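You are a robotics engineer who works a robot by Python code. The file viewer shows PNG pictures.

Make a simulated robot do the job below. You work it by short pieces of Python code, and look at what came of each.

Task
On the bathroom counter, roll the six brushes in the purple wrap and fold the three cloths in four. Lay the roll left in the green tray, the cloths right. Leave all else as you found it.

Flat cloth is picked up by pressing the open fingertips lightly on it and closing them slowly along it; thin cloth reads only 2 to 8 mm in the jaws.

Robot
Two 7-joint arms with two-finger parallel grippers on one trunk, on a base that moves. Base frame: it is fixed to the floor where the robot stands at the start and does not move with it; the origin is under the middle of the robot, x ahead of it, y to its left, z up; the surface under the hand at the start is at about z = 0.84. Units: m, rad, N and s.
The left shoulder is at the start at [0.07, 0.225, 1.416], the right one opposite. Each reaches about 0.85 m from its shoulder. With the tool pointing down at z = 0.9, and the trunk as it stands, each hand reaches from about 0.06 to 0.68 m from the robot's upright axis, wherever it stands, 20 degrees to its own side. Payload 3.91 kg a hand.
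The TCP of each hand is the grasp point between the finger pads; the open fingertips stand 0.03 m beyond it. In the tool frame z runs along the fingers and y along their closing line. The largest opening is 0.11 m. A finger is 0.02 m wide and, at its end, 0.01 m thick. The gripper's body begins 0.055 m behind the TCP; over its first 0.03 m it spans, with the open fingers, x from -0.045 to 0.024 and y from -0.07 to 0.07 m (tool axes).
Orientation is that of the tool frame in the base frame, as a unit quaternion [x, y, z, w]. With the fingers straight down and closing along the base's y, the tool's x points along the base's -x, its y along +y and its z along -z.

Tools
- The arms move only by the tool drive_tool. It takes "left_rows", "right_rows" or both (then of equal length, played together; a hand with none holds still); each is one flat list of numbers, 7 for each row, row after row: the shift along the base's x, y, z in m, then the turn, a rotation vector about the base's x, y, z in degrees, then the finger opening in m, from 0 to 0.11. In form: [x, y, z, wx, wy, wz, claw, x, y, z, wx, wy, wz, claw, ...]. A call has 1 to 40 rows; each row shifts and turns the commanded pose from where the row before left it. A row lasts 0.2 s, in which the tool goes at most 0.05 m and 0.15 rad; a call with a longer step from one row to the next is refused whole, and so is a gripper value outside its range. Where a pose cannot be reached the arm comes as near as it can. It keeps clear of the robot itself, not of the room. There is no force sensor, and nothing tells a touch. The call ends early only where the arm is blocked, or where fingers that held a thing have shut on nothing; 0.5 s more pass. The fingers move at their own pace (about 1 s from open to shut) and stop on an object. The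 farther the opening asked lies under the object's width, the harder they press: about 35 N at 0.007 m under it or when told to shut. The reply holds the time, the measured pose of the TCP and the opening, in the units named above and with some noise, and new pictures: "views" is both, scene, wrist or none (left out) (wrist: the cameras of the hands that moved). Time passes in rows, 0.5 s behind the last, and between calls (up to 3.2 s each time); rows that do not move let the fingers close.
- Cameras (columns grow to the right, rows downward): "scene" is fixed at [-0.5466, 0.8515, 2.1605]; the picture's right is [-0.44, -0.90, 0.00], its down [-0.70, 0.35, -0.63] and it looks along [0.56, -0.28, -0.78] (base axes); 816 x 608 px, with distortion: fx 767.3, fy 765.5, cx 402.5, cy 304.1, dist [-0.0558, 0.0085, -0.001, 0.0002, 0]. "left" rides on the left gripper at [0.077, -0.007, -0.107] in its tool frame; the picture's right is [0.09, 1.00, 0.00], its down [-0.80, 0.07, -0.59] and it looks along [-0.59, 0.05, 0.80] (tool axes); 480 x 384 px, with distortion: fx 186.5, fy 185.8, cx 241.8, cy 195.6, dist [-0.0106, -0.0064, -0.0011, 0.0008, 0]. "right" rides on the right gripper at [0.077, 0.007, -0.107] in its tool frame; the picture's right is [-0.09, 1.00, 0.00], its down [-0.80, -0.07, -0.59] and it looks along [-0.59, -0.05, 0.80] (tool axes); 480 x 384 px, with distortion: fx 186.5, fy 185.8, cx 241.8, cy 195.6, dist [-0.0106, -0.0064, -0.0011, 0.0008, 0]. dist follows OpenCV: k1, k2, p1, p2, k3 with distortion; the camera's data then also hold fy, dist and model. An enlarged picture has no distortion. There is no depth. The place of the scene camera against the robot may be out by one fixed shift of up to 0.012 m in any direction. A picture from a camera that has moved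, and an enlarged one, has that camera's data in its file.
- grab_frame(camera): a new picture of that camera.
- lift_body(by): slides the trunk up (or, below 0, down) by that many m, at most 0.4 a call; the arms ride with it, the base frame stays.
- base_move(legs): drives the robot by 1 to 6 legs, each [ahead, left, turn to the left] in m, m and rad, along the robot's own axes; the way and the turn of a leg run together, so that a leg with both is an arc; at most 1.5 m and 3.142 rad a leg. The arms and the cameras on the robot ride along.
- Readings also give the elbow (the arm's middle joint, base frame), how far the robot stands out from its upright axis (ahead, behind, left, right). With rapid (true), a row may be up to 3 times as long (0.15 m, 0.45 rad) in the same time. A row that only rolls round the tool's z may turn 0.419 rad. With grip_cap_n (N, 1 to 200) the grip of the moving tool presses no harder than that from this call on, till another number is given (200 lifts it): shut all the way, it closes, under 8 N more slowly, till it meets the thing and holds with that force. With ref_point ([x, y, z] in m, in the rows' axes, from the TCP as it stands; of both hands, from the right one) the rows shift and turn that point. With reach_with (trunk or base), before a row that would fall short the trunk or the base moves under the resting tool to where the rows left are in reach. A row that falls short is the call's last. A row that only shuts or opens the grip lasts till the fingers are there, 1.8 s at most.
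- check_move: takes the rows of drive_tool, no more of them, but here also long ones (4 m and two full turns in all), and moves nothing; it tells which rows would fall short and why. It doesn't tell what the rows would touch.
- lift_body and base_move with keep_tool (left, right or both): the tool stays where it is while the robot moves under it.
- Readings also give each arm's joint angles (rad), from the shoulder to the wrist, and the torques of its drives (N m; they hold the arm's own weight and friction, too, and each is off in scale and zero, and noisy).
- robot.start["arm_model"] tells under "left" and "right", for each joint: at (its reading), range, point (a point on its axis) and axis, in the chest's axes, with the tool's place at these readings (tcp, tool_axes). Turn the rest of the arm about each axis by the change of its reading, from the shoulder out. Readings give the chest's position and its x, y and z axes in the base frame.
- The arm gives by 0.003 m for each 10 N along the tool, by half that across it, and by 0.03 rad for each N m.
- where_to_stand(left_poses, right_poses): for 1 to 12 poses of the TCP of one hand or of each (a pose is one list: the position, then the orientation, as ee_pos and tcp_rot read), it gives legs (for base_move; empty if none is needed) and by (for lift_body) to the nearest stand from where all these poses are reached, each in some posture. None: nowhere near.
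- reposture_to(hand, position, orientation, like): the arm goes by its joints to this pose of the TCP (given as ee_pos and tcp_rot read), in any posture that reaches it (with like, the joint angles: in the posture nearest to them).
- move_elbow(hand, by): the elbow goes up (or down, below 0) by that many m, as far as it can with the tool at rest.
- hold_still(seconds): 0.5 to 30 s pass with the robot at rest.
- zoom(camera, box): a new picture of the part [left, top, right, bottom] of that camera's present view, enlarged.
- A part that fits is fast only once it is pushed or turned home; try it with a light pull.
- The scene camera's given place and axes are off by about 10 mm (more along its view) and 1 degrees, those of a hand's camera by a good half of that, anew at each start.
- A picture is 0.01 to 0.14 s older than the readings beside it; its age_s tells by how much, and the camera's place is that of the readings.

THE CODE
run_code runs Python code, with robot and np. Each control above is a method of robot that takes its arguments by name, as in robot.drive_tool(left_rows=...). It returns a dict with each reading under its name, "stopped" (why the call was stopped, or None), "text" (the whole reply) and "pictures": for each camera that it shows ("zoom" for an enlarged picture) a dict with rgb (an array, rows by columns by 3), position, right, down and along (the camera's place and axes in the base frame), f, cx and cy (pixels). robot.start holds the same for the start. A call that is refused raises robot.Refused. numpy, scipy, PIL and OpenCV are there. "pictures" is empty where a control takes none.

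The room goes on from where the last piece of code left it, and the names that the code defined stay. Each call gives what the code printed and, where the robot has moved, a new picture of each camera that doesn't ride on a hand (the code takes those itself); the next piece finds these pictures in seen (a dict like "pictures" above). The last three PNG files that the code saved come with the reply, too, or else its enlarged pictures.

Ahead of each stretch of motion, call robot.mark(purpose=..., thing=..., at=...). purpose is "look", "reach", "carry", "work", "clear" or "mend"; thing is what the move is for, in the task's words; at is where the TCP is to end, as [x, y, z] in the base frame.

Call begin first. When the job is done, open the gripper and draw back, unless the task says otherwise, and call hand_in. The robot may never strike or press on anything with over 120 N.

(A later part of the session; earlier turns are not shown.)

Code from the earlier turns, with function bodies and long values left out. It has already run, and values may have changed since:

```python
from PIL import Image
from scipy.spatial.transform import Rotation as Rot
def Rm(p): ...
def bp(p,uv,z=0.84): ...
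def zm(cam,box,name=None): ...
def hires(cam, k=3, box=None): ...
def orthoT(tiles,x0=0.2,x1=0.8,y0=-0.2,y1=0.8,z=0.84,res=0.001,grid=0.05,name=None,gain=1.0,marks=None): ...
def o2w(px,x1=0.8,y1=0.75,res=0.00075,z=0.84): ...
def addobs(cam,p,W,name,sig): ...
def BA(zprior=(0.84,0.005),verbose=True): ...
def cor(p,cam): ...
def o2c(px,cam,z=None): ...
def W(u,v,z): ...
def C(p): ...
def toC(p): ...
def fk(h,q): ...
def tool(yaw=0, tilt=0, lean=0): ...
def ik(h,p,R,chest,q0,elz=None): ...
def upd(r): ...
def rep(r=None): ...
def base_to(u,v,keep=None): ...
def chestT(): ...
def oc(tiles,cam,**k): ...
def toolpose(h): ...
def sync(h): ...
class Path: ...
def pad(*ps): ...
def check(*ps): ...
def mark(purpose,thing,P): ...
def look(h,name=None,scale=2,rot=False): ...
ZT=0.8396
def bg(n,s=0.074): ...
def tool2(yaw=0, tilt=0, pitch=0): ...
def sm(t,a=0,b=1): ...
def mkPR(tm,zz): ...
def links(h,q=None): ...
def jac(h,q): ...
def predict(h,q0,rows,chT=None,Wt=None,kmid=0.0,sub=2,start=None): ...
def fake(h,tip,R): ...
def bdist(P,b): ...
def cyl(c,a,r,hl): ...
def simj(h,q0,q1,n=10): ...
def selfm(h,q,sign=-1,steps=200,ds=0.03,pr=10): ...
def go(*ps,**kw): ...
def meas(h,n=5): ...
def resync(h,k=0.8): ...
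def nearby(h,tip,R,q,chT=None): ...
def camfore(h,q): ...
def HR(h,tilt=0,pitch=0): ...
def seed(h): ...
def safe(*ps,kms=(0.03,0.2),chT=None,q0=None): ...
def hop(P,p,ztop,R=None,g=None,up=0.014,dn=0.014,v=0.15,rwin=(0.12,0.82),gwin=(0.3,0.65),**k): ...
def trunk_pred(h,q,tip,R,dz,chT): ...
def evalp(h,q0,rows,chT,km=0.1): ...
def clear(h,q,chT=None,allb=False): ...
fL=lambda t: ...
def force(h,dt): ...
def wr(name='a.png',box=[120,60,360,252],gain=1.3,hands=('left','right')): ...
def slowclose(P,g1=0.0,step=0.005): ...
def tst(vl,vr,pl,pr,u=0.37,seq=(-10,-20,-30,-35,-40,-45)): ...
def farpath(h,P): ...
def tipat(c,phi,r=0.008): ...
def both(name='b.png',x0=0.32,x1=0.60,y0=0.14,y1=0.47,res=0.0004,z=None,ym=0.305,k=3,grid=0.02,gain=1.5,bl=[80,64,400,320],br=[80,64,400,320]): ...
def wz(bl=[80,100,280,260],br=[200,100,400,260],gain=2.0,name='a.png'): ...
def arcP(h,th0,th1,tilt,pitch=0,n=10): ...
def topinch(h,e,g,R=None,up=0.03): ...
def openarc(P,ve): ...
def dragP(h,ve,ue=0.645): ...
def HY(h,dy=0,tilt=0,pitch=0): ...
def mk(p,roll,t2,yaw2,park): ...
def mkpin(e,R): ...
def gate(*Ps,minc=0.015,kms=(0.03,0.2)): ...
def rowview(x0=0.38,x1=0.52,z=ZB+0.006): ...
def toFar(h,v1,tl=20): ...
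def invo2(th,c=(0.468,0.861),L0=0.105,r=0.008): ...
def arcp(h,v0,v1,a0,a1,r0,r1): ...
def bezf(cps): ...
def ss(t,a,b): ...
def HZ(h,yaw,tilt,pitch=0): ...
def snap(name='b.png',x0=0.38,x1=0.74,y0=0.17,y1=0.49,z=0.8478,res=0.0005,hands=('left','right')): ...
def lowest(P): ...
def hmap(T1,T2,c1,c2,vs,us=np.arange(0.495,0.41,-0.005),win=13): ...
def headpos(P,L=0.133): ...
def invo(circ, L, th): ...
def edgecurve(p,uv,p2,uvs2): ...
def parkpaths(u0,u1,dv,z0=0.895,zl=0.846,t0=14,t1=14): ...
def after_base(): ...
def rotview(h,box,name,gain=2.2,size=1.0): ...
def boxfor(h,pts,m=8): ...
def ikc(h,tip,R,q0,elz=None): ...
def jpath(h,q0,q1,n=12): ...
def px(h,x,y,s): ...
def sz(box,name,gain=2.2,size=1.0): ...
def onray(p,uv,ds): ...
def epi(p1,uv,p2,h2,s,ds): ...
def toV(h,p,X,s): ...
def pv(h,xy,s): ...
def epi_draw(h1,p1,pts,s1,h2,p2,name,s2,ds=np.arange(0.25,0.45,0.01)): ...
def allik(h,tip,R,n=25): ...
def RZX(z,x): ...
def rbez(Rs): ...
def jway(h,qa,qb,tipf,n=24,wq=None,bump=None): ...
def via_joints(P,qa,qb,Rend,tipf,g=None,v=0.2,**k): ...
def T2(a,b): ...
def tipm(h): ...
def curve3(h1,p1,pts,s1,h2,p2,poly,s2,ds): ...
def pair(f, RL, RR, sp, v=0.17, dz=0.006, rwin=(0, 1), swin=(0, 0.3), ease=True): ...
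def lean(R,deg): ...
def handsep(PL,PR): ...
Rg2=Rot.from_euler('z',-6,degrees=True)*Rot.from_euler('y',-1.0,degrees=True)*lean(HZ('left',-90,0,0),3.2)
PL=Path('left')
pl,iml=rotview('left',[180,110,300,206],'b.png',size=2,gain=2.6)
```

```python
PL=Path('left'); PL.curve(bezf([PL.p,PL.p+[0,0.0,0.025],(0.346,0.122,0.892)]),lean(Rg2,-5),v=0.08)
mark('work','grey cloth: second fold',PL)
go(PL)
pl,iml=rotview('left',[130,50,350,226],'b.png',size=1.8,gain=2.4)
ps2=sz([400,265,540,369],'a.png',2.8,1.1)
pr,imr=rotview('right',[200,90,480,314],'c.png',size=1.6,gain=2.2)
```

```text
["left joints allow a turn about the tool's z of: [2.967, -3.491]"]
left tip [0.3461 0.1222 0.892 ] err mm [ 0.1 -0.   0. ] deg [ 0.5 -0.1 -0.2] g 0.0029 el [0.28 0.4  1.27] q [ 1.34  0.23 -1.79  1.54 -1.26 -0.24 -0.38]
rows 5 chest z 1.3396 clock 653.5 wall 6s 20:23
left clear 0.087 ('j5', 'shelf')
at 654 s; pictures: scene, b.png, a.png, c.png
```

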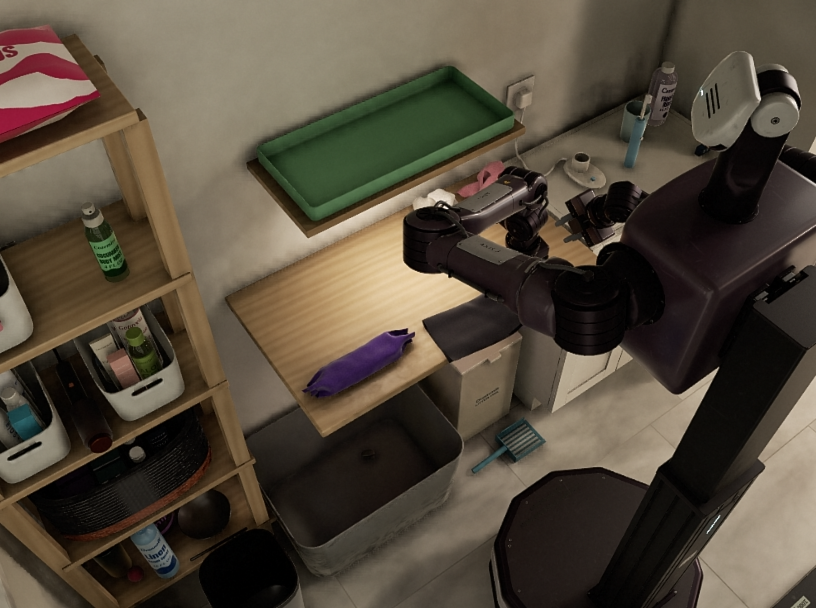

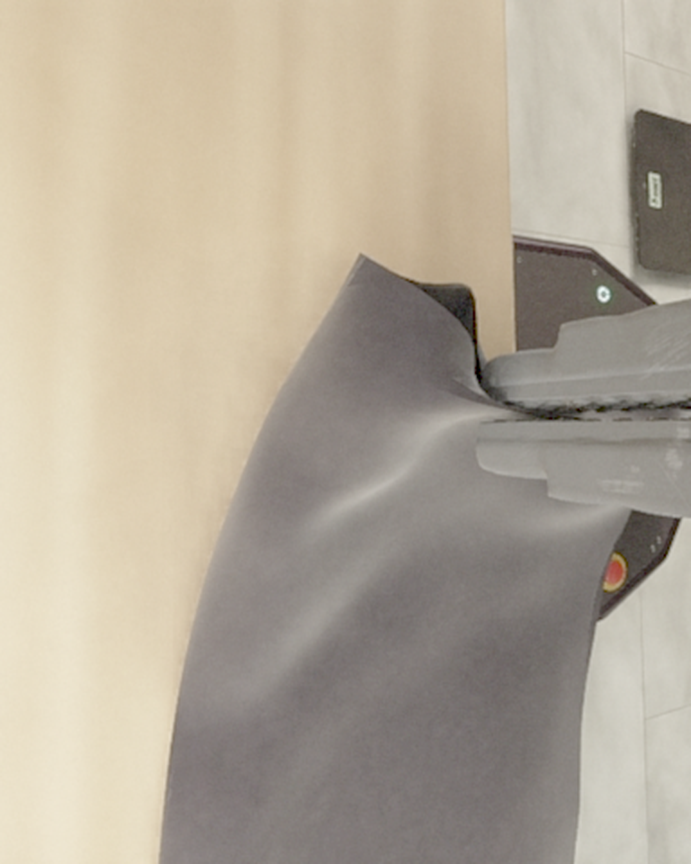

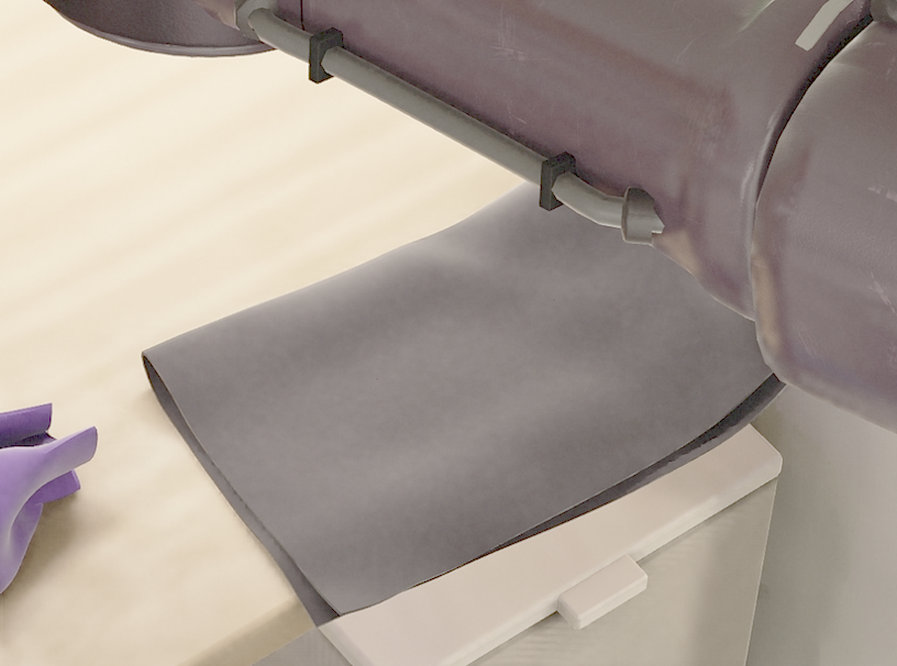

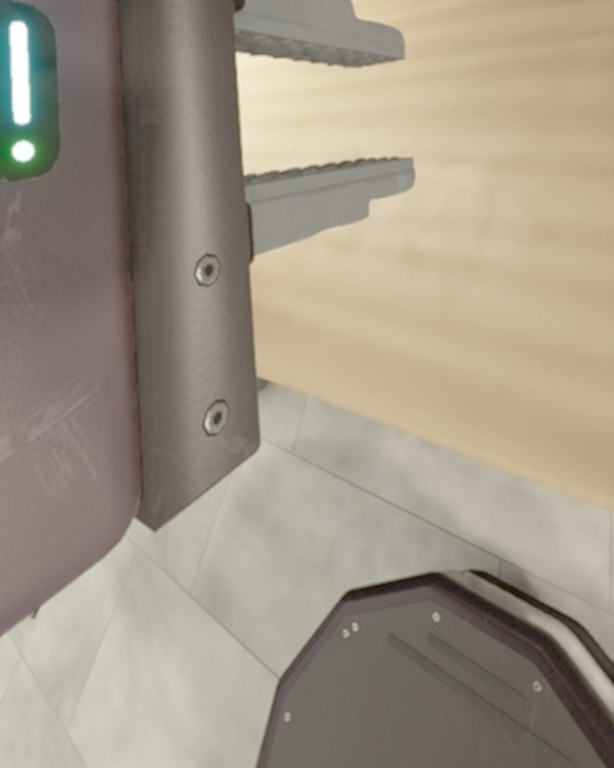

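```python
pl,iml=rotview('left',[215,135,305,207],'b.png',size=2,gain=3.0)
pl2,iml=rotview('left',[130,150,330,310],'c.png',size=1.6,gain=2.4)
for z in (0.841,0.86,0.88): print(z,np.round(C(bp(pl,pv('left',(330,300),2),z)),4))
```

```text
0.841 [0.3358 0.0817 0.841 ]
0.86 [0.345 0.086 0.86 ]
0.88 [0.3546 0.0905 0.88  ]
at 654 s; pictures: b.png, c.png
```

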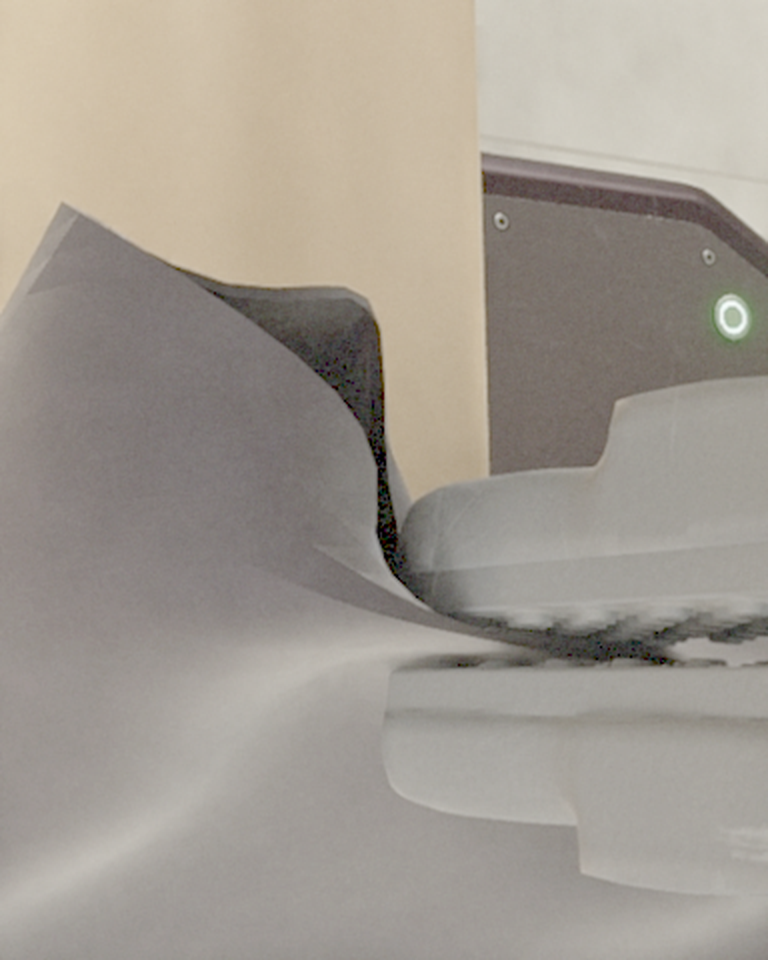

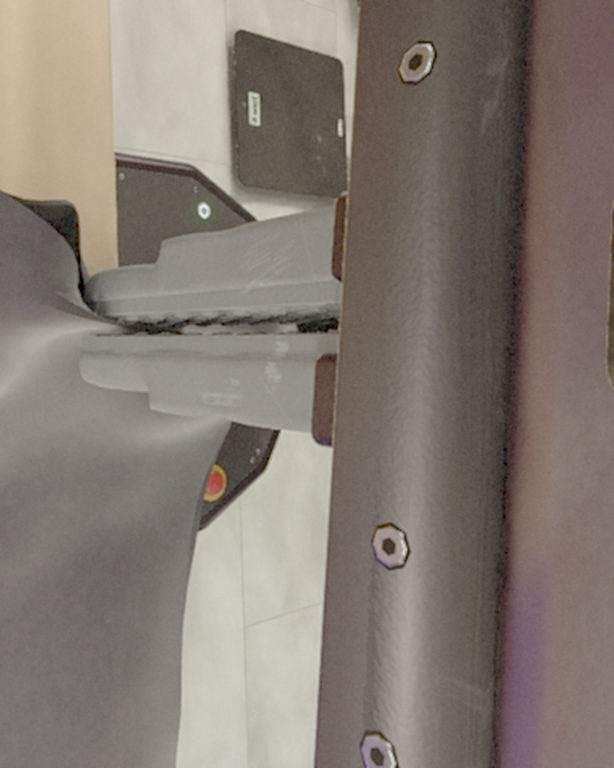

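```python
for xy,z in [((146,358),0.847),((215,478),0.842),((318,625),0.841),((343,615),0.843),((420,240),0.847),((600,505),0.84)]: print(xy,np.round(C(bp(ps2,pv('scene',xy,1.1),z)),4))
Re=Rot.from_euler('z',-7,degrees=True)*Rot.from_euler('y',-1.0,degrees=True)*lean(HZ('left',-90,0,0),-25)
PL=Path('left'); PL.curve(bezf([PL.p,(0.35,0.16,0.935),(0.358,0.25,0.93),(0.36,0.283,0.868)]),Re,v=0.13)
ok=gate(PL,minc=0.018)
```

```text
(146, 358) [0.4202 0.3131 0.847 ]
(215, 478) [0.3688 0.3218 0.842 ]
(318, 625) [0.3018 0.3295 0.841 ]
(343, 615) [0.2991 0.3214 0.843 ]
(420, 240) [0.407  0.2059 0.847 ]
(600, 505) [0.2866 0.2237 0.84  ]
left 9 err 0.000  cam 0.081 j6 -0.22..0.11 |j5| 1.24 end [ 1.18  0.92 -1.72  1.63 -0.88  0.11 -1.04]
left 9 err 0.000  cam 0.081 j6 -0.23..0.05 |j5| 1.25 end [ 1.04  0.92 -1.52  1.61 -0.98  0.05 -1.1 ]
9 rows: every row is in reach
at 654 s; pictures: scene
```

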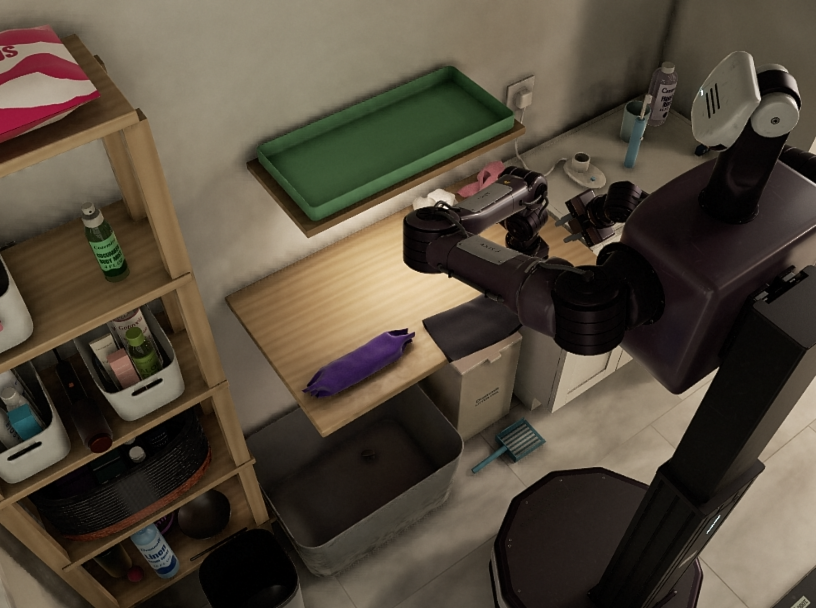

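```python
PL=Path('left'); PL.curve(bezf([PL.p,(0.35,0.16,0.928),(0.358,0.245,0.925),(0.359,0.274,0.866)]),Re,v=0.12)
if gate(PL,minc=0.018):
    mark('work','grey cloth: second fold',PL)
    go(PL)
    pl,iml=rotview('left',[110,30,370,238],'b.png',size=1.8,gain=2.4)
    ps2=sz([400,275,520,364],'a.png',2.8,1.1)
```

```text
left 10 err 0.000  cam 0.081 j6 -0.23..0.10 |j5| 1.24 end [ 1.18  0.9  -1.72  1.63 -0.87  0.1  -1.03]
left 10 err 0.000  cam 0.081 j6 -0.24..0.03 |j5| 1.25 end [ 1.03  0.9  -1.51  1.62 -0.98  0.03 -1.09]
10 rows: every row is in reach
["left joints allow a turn about the tool's z of: [2.269, -4.189]"]
left tip [0.3598 0.274  0.8654] err mm [ 0.8 -0.2 -0.5] deg [ 0.4 -0.1 -0.1] g 0.0026 el [0.18 0.57 1.27] q [ 1.22  0.89 -1.77  1.65 -0.85  0.09 -1.  ]
rows 10 chest z 1.3402 clock 656.5 wall 14s 20:25
left clear 0.075 ('body', 'counter')
at 657 s; pictures: scene, b.png, a.png
```

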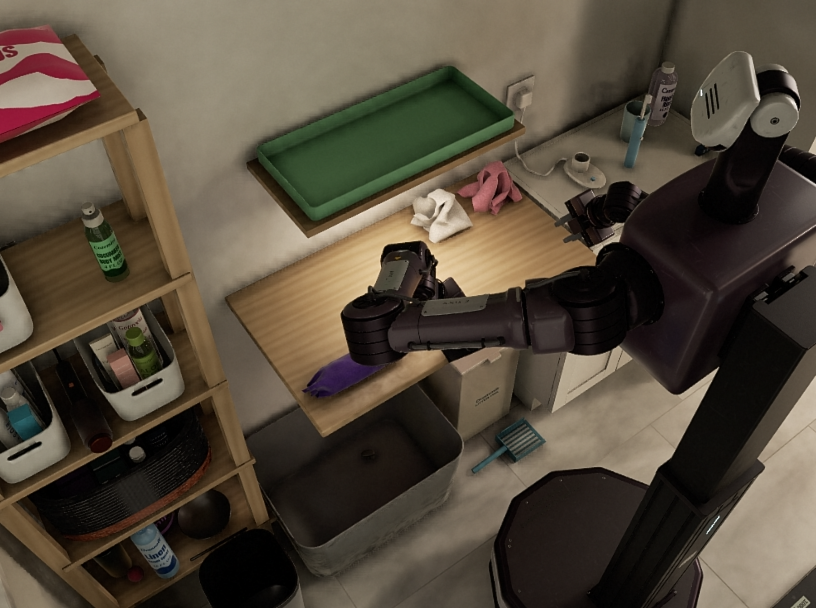

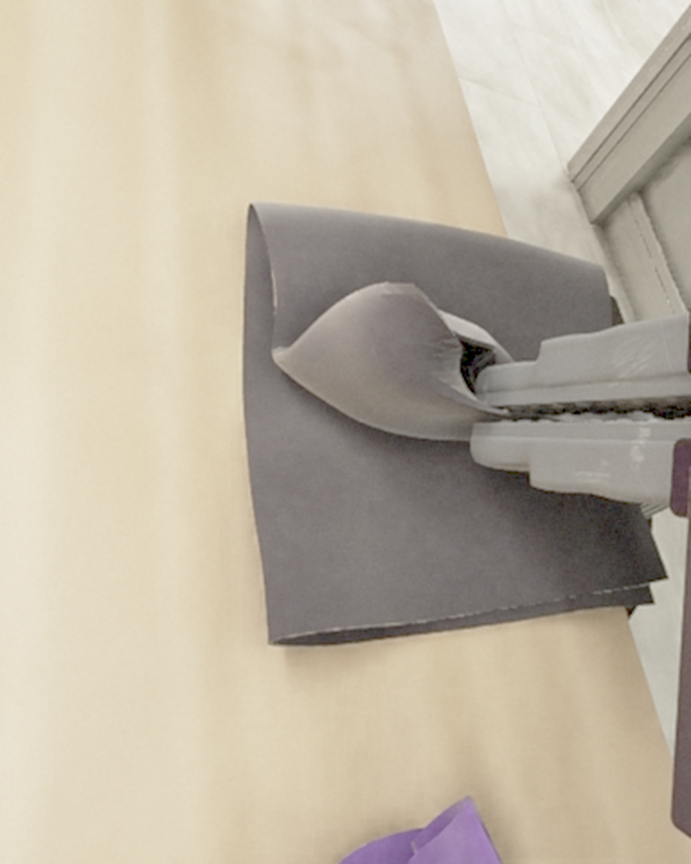

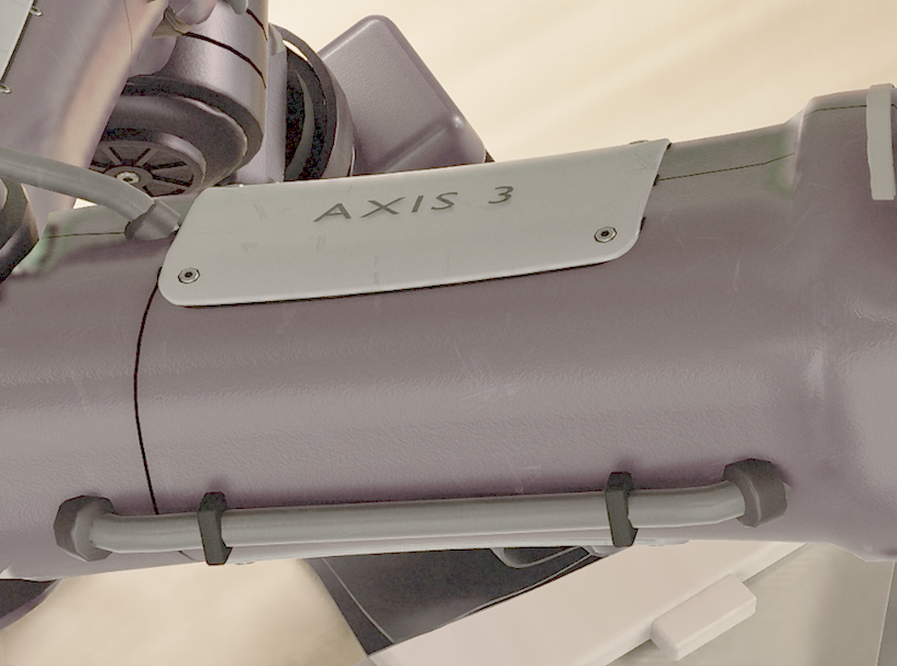

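```python
for xy,z in [((250,205),0.85),((430,225),0.85),((603,266),0.845),((272,643),0.845),((653,603),0.841),((667,578),0.843),((275,355),0.852),((245,400),0.845),((415,285),0.865)]: print(xy,np.round(C(bp(pl,pv('left',xy,1.8),z)),4))
print(C(pl['position']))
```

```text
(250, 205) [0.4121 0.2007 0.85  ]
(430, 225) [0.3577 0.1956 0.85  ]
(603, 266) [0.2764 0.1952 0.845 ]
(272, 643) [0.4193 0.3139 0.845 ]
(653, 603) [0.3056 0.3285 0.841 ]
(667, 578) [0.2978 0.3222 0.843 ]
(275, 355) [0.412  0.2482 0.852 ]
(245, 400) [0.4184 0.2569 0.845 ]
(415, 285) [0.3772 0.2322 0.865 ]
[0.44957481 0.32772324 0.98860092]
at 657 s; pictures: none, as the robot has not moved
```

```python
def RS(ln,yaw=-7,tilt=1): return Rot.from_euler('z',yaw,degrees=True)*Rot.from_euler('y',-tilt,degrees=True)*lean(HZ('left',-90,0,0),ln)
PL=Path('left'); PL.line((0.359,0.283,0.853),RS(-8),v=0.06)
PL._add(PL.p+[0,0.003,-0.001],RS(-3),0.034); PL._add(PL.p+[0,0.005,-0.001],RS(2),0.034); PL._add(PL.p+[0,0.007,0],RS(6),0.034)
PL.line((0.36,0.328,0.851),v=0.06,ease=(False,False)); PL.curve(bezf([PL.p,PL.p+[0,0.008,0.004],(0.355,0.335,0.90)]),RS(0),v=0.15,ease=(False,True))
print(lowest(PL))
if gate(PL,minc=0.018):
    mark('work','grey cloth: lay the second fold flat',PL)
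    go(PL,grip_cap_n=200)
    pl,iml=rotview('left',[170,30,430,238],'b.png',size=1.8,gain=2.4)
```

```text
[20, 17, 14, 12, 11, 10, 8, 8, 8, 8, 31, 50, 60]
left 13 err 0.000  cam 0.081 j6 -0.34..0.06 |j5| 1.23 end [ 1.33  0.85 -1.75  1.77 -1.23 -0.24 -0.8 ]
left 13 err 0.000  cam 0.081 j6 -0.43..0.05 |j5| 1.35 end [ 1.13  0.86 -1.48  1.75 -1.35 -0.33 -0.85]
13 rows: every row is in reach
["left joints allow a turn about the tool's z of: [2.443, -3.84]"]
left tip [0.3553 0.3344 0.9005] err mm [ 0.2 -0.7  0.5] deg [ 0.2 -0.3 -0.1] g 0.0334 el [0.2  0.56 1.3 ] q [ 1.4   0.84 -1.83  1.8  -1.2  -0.22 -0.76]
rows 13 chest z 1.3403 clock 659.5 wall 13s 20:26
left clear 0.077 ('j5', 'shelf')
at 660 s; pictures: scene, b.png
```

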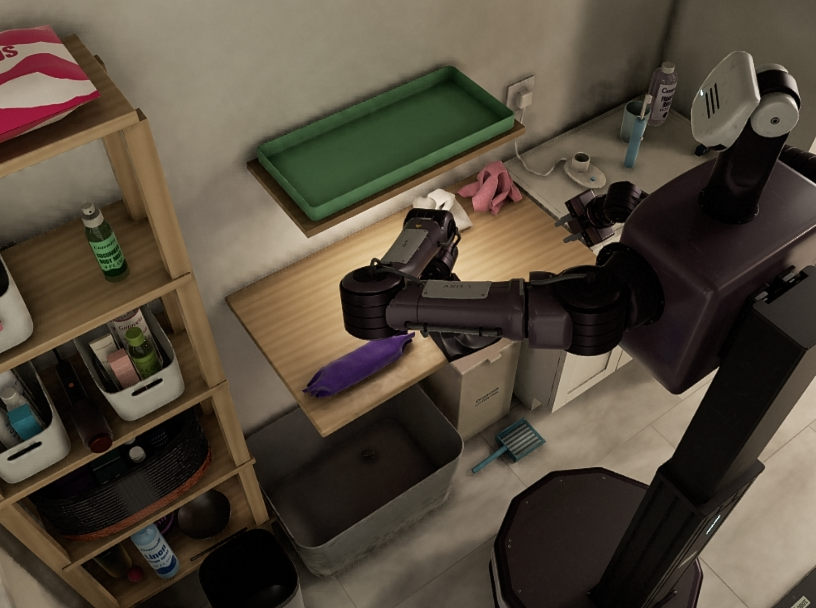

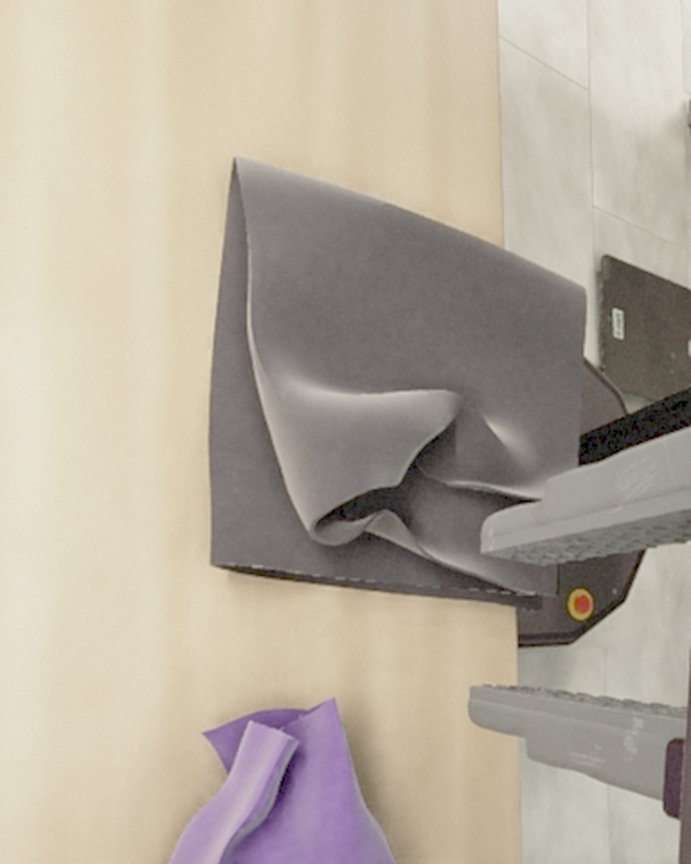

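```python
pl,iml=rotview('left',[175,90,325,210],'b.png',size=2.2,gain=2.6)
Image.fromarray(oc(hires('left',2),'left',x0=0.27,x1=0.44,y0=0.18,y1=0.37,z=ZT+0.007,res=0.00022,grid=0.02,gain=2.2)).save('c.png')
ps2=sz([425,320,510,383],'a.png',3.0,1.2)
```

```text
at 660 s; pictures: b.png, c.png, a.png
```

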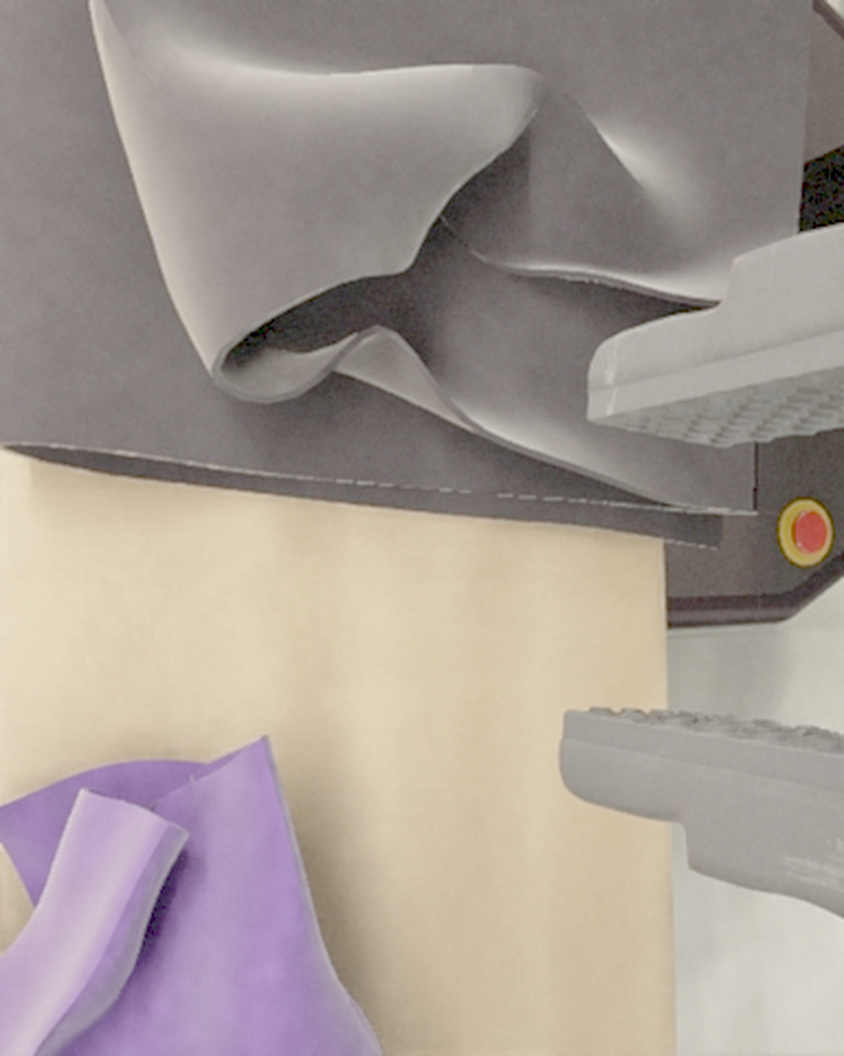

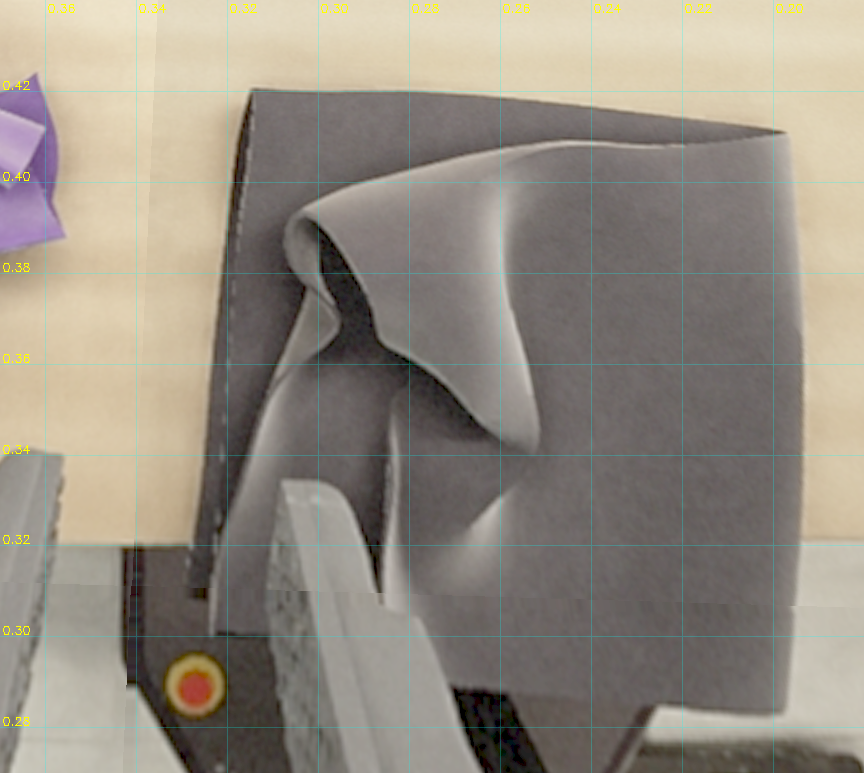

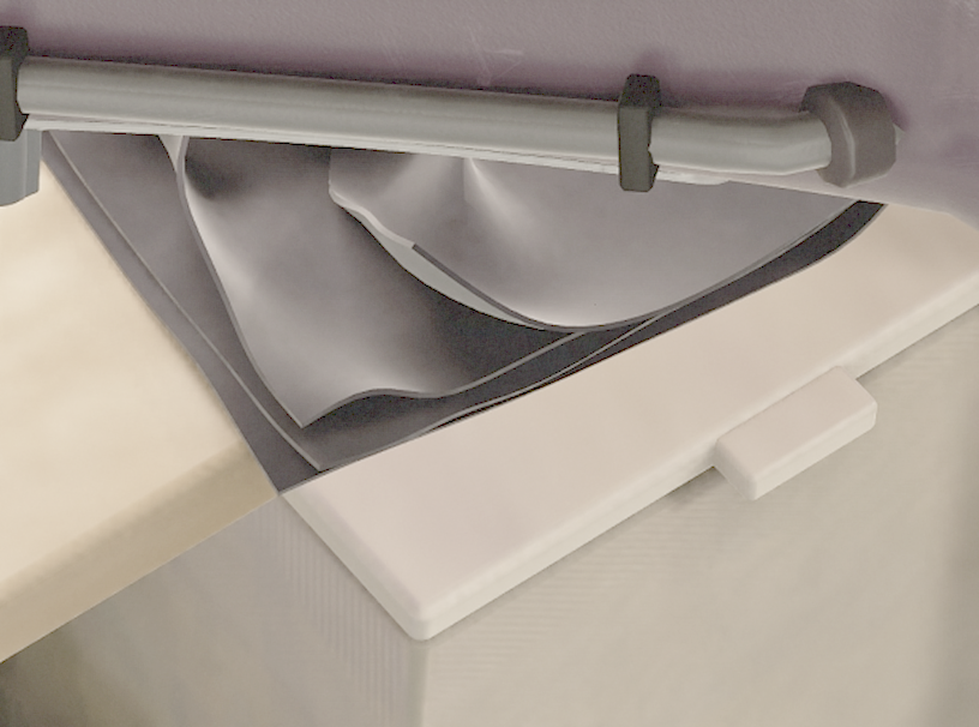

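```python
plA=pl
PL=Path('left'); PL.curve(bezf([PL.p,(0.375,0.32,0.90),(0.39,0.292,0.885)]),HZ('left',12,3,6),0.036,v=0.15)
if gate(PL,minc=0.018):
    mark('mend','grey cloth: pleat in the top layer',PL)
    go(PL)
    pl,iml=rotview('left',[150,70,330,214],'b.png',size=2.2,gain=2.6)
```

```text
left 15 err 0.000 shel 0.051(j5,r15) cam 0.081 j6 -0.33..-0.20 |j5| 1.22 end [ 1.11  0.77 -1.49  1.63 -1.22 -0.33  0.98]
left 15 err 0.000 shel 0.047(j5,r15) cam 0.081 j6 -0.43..-0.22 |j5| 1.33 end [ 0.94  0.74 -1.25  1.61 -1.33 -0.43  0.92]
15 rows: every row is in reach
["left joints allow a turn about the tool's z of: [4.363, -2.094]"]
left tip [0.3902 0.2908 0.885 ] err mm [ 0.2 -1.3  0. ] deg [0.2 0.1 0. ] g 0.0365 el [0.2  0.54 1.25] q [ 1.16  0.76 -1.55  1.65 -1.2  -0.31  1.02]
rows 15 chest z 1.3405 clock 663.1 wall 4s 20:28
left clear 0.053 ('j5', 'shelf')
at 663 s; pictures: scene, b.png
```

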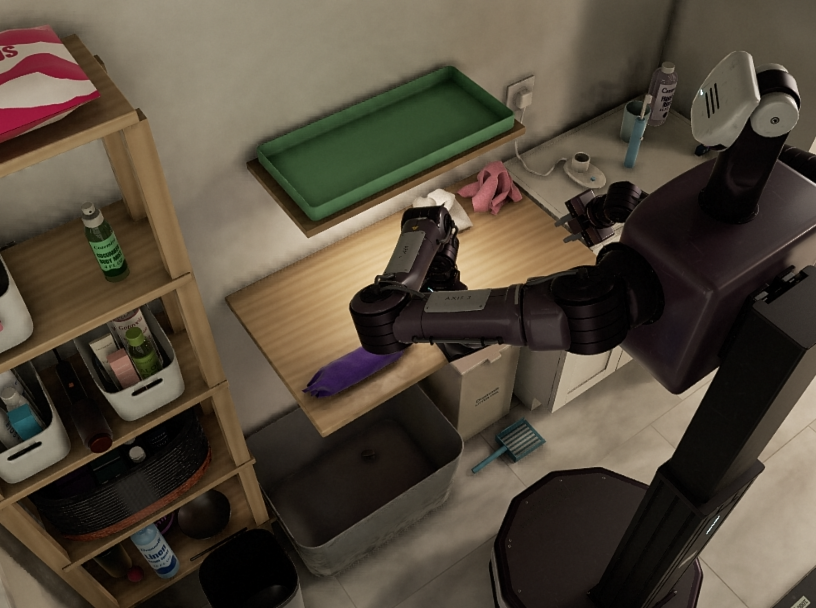

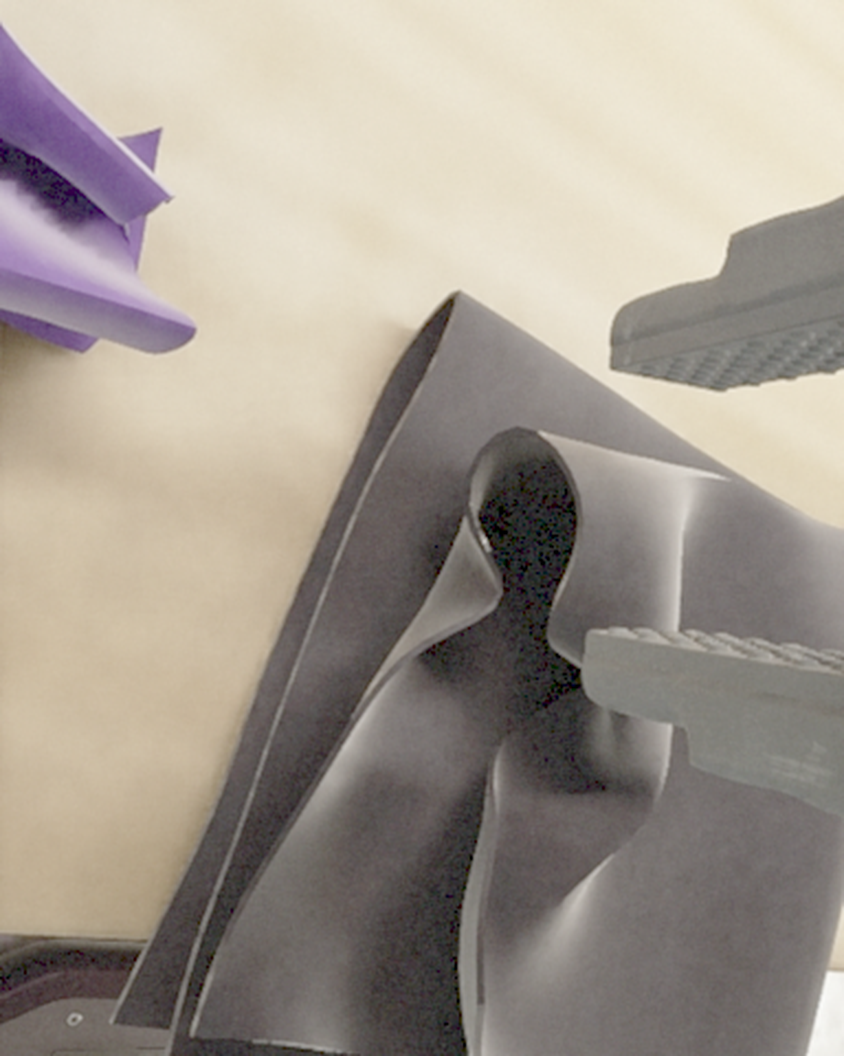

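```python
for a,b in [((215,375),(535,432)),((400,272),(550,635)),((375,325),(498,598)),((335,372),(470,515)),((540,90),(652,812)),((490,262),(497,760)),((755,512),(170,1040)),((5,447),(460,293))]:
    print(a,*T2(('left',plA,a,2.2),('left',pl,b,2.2)))
```

```text
(215, 375) [0.39819839 0.3068317  0.87105366] 2.4
(400, 272) [0.37039421 0.28933927 0.86056379] 1.8
(375, 325) [0.37371786 0.29727103 0.8569868 ] 0.6
(335, 372) [0.3829019  0.30697758 0.86334588] 6.1
(540, 90) [0.34541758 0.25775405 0.85645388] 2.1
(490, 262) [0.34868409 0.28215939 0.84221843] 0.8
(755, 512) [0.30441355 0.32447636 0.85055576] 3.2
(5, 447) [0.42009766 0.31563244 0.85328463] 0.6
at 663 s; pictures: none, as the robot has not moved
```

```python
PL=Path('left'); PL.curve(bezf([PL.p,(0.395,0.294,0.875),(0.395,0.294,0.8545)]),HZ('left',10,12,6),0.032,v=0.08); PL.grip(0.0)
print(lowest(PL))
if gate(PL,minc=0.018):
    mark('mend','grey cloth: far corner of the top layers',PL)
    go(PL,grip_cap_n=15)
    pl,iml=rotview('left',[150,70,330,214],'b.png',size=2,gain=2.6)
```

```text
[37, 25, 14, 8, 12]
left 5 err 0.000 shel 0.057(j5,r1) cam 0.081 j6 -0.49..-0.34 |j5| 1.16 end [ 1.06  0.8  -1.58  1.69 -1.   -0.49  0.89]
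left 5 err 0.000 shel 0.057(j5,r1) cam 0.081 j6 -0.55..-0.36 |j5| 1.17 end [ 0.94  0.8  -1.42  1.68 -1.05 -0.55  0.83]
5 rows: every row is in reach
["left joints allow a turn about the tool's z of: [4.363, -2.269]"]
left tip [0.3949 0.2932 0.8545] err mm [ 0.1 -0.7  0. ] deg [-0.1  0.3  0.1] g 0.0026 el [0.19 0.55 1.24] q [ 1.11  0.8  -1.63  1.7  -0.99 -0.48  0.92]
rows 5 chest z 1.3408 clock 666.8 wall 13s 20:29
left clear 0.083 ('j5', 'shelf')
at 667 s; pictures: scene, b.png
```

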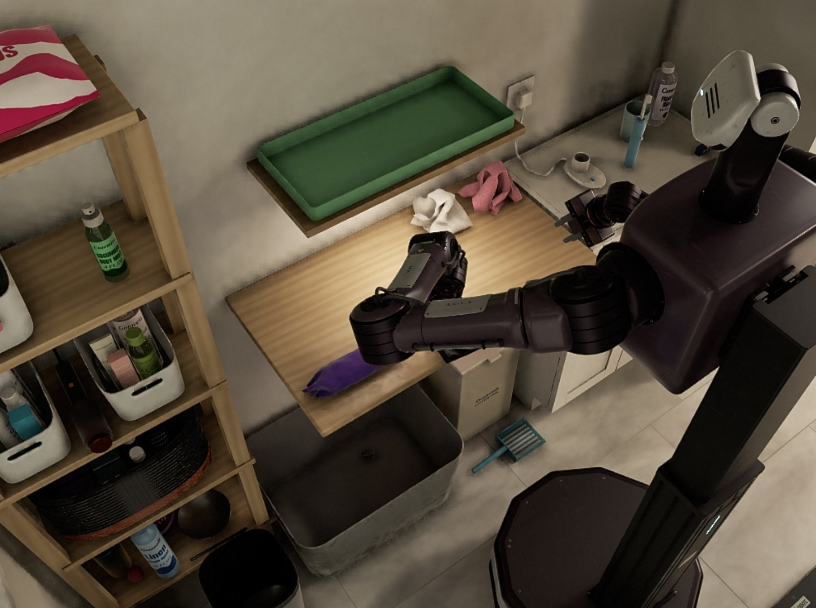

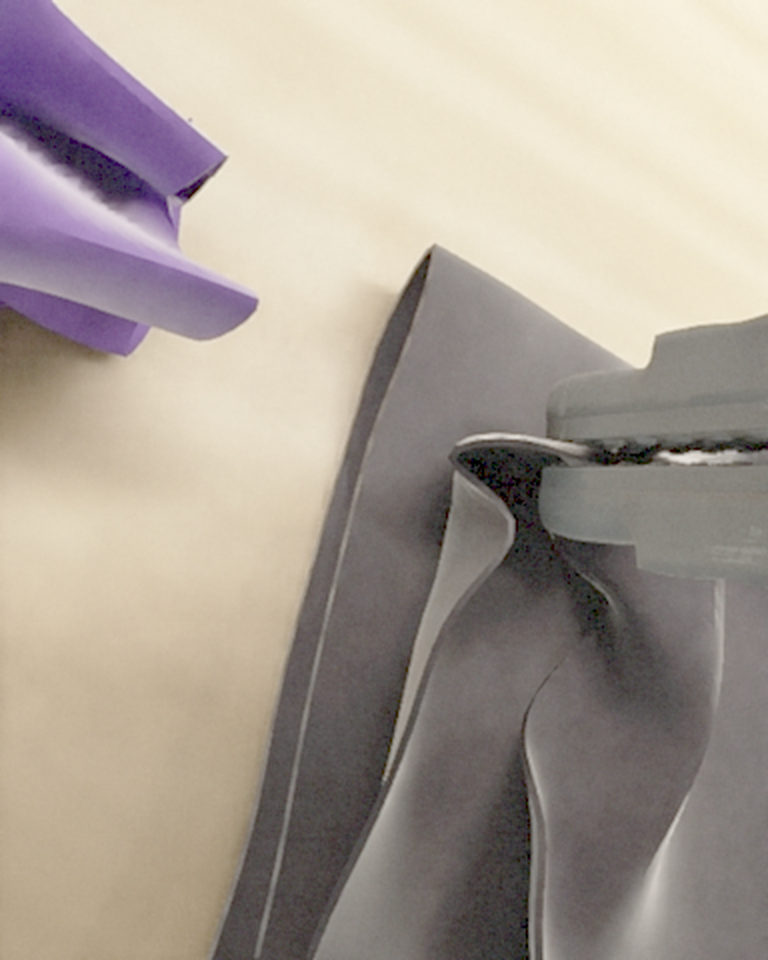

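```python
PL=Path('left'); PL.curve(bezf([PL.p,(0.405,0.298,0.872),(0.424,0.308,0.864)]),HZ('left',0,0,12),v=0.05)
if gate(PL,minc=0.018):
    mark('mend','grey cloth: pull the pleat out',PL)
    go(PL)
    pl,iml=rotview('left',[110,50,330,226],'b.png',size=2,gain=2.6)
```

```text
left 6 err 0.000 shel 0.012(j5,r6) cam 0.081 j6 -0.44..-0.07 |j5| 1.12 end [ 1.15  0.73 -1.56  1.38 -1.12 -0.07  0.59]
left 6 err 0.000 shel 0.010(j5,r6) cam 0.081 j6 -0.45..-0.17 |j5| 1.21 end [ 1.04  0.72 -1.37  1.35 -1.21 -0.17  0.52]
6 rows: every row is in reach
GATE CLOSED
at 667 s; pictures: scene
```

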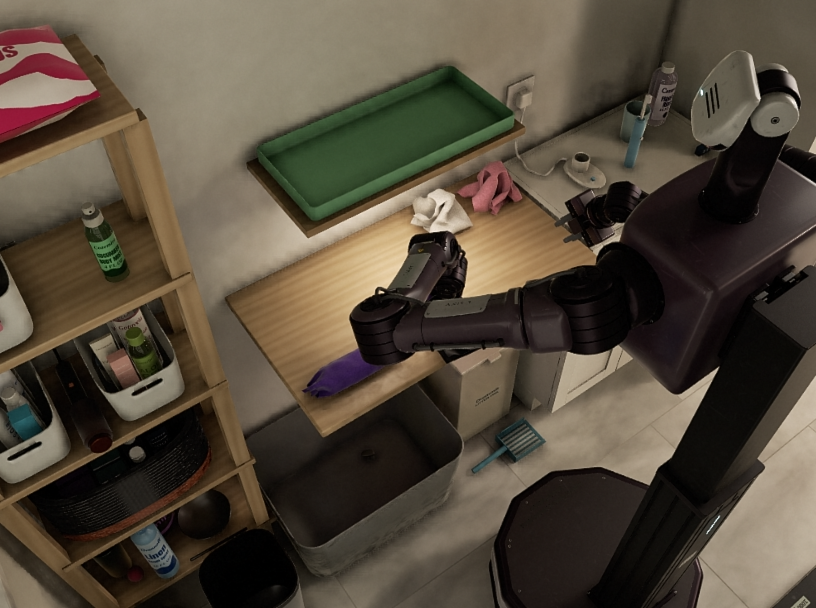

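```python
PL=Path('left'); PL.curve(bezf([PL.p,(0.405,0.298,0.872),(0.424,0.308,0.864)]),HZ('left',0,6,10),v=0.05)
if gate(PL,minc=0.018):
    mark('mend','grey cloth: pull the pleat out',PL)
    go(PL)
    pl,iml=rotview('left',[90,40,330,232],'b.png',size=2,gain=2.6)
```

```text
left 6 err 0.000 shel 0.036(j5,r6) cam 0.081 j6 -0.45..-0.20 |j5| 1.04 end [ 1.14  0.78 -1.57  1.5  -1.04 -0.2   0.61]
left 6 err 0.000 shel 0.034(j5,r6) cam 0.081 j6 -0.47..-0.28 |j5| 1.12 end [ 1.    0.77 -1.37  1.48 -1.12 -0.28  0.54]
6 rows: every row is in reach
["left joints allow a turn about the tool's z of: [4.014, -2.618]"]
left tip [0.4244 0.3071 0.864 ] err mm [ 0.4 -0.8  0. ] deg [-0.   0.  -0.2] g 0.0026 el [0.2  0.55 1.25] q [ 1.16  0.78 -1.61  1.52 -1.03 -0.2   0.64]
rows 6 chest z 1.3408 clock 668.6 wall 8s 20:29
left clear 0.038 ('j5', 'shelf')
at 669 s; pictures: scene, b.png
```

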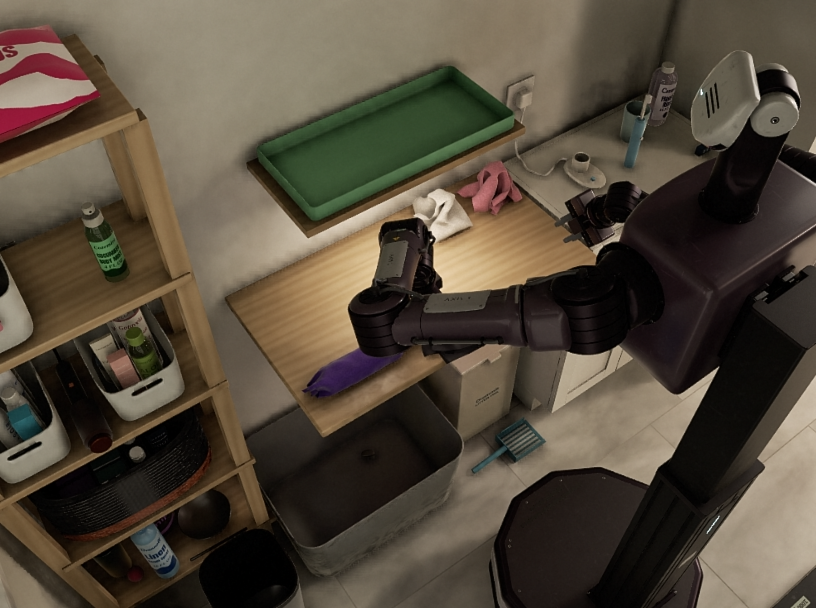

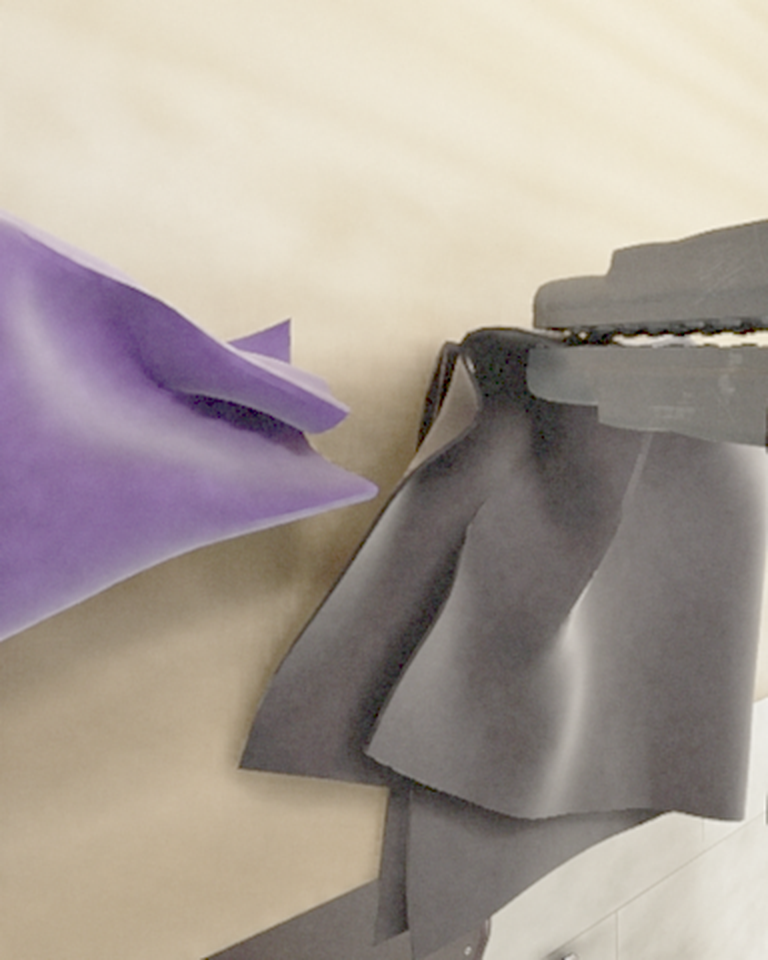

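```python
Image.fromarray(oc(hires('left',2),'left',x0=0.27,x1=0.46,y0=0.17,y1=0.38,z=ZT+0.007,res=0.00022,grid=0.02,gain=2.2)).save('c.png')
ps2=sz([415,300,525,382],'a.png',3.0,1.2)
```

```text
at 669 s; pictures: c.png, a.png
```

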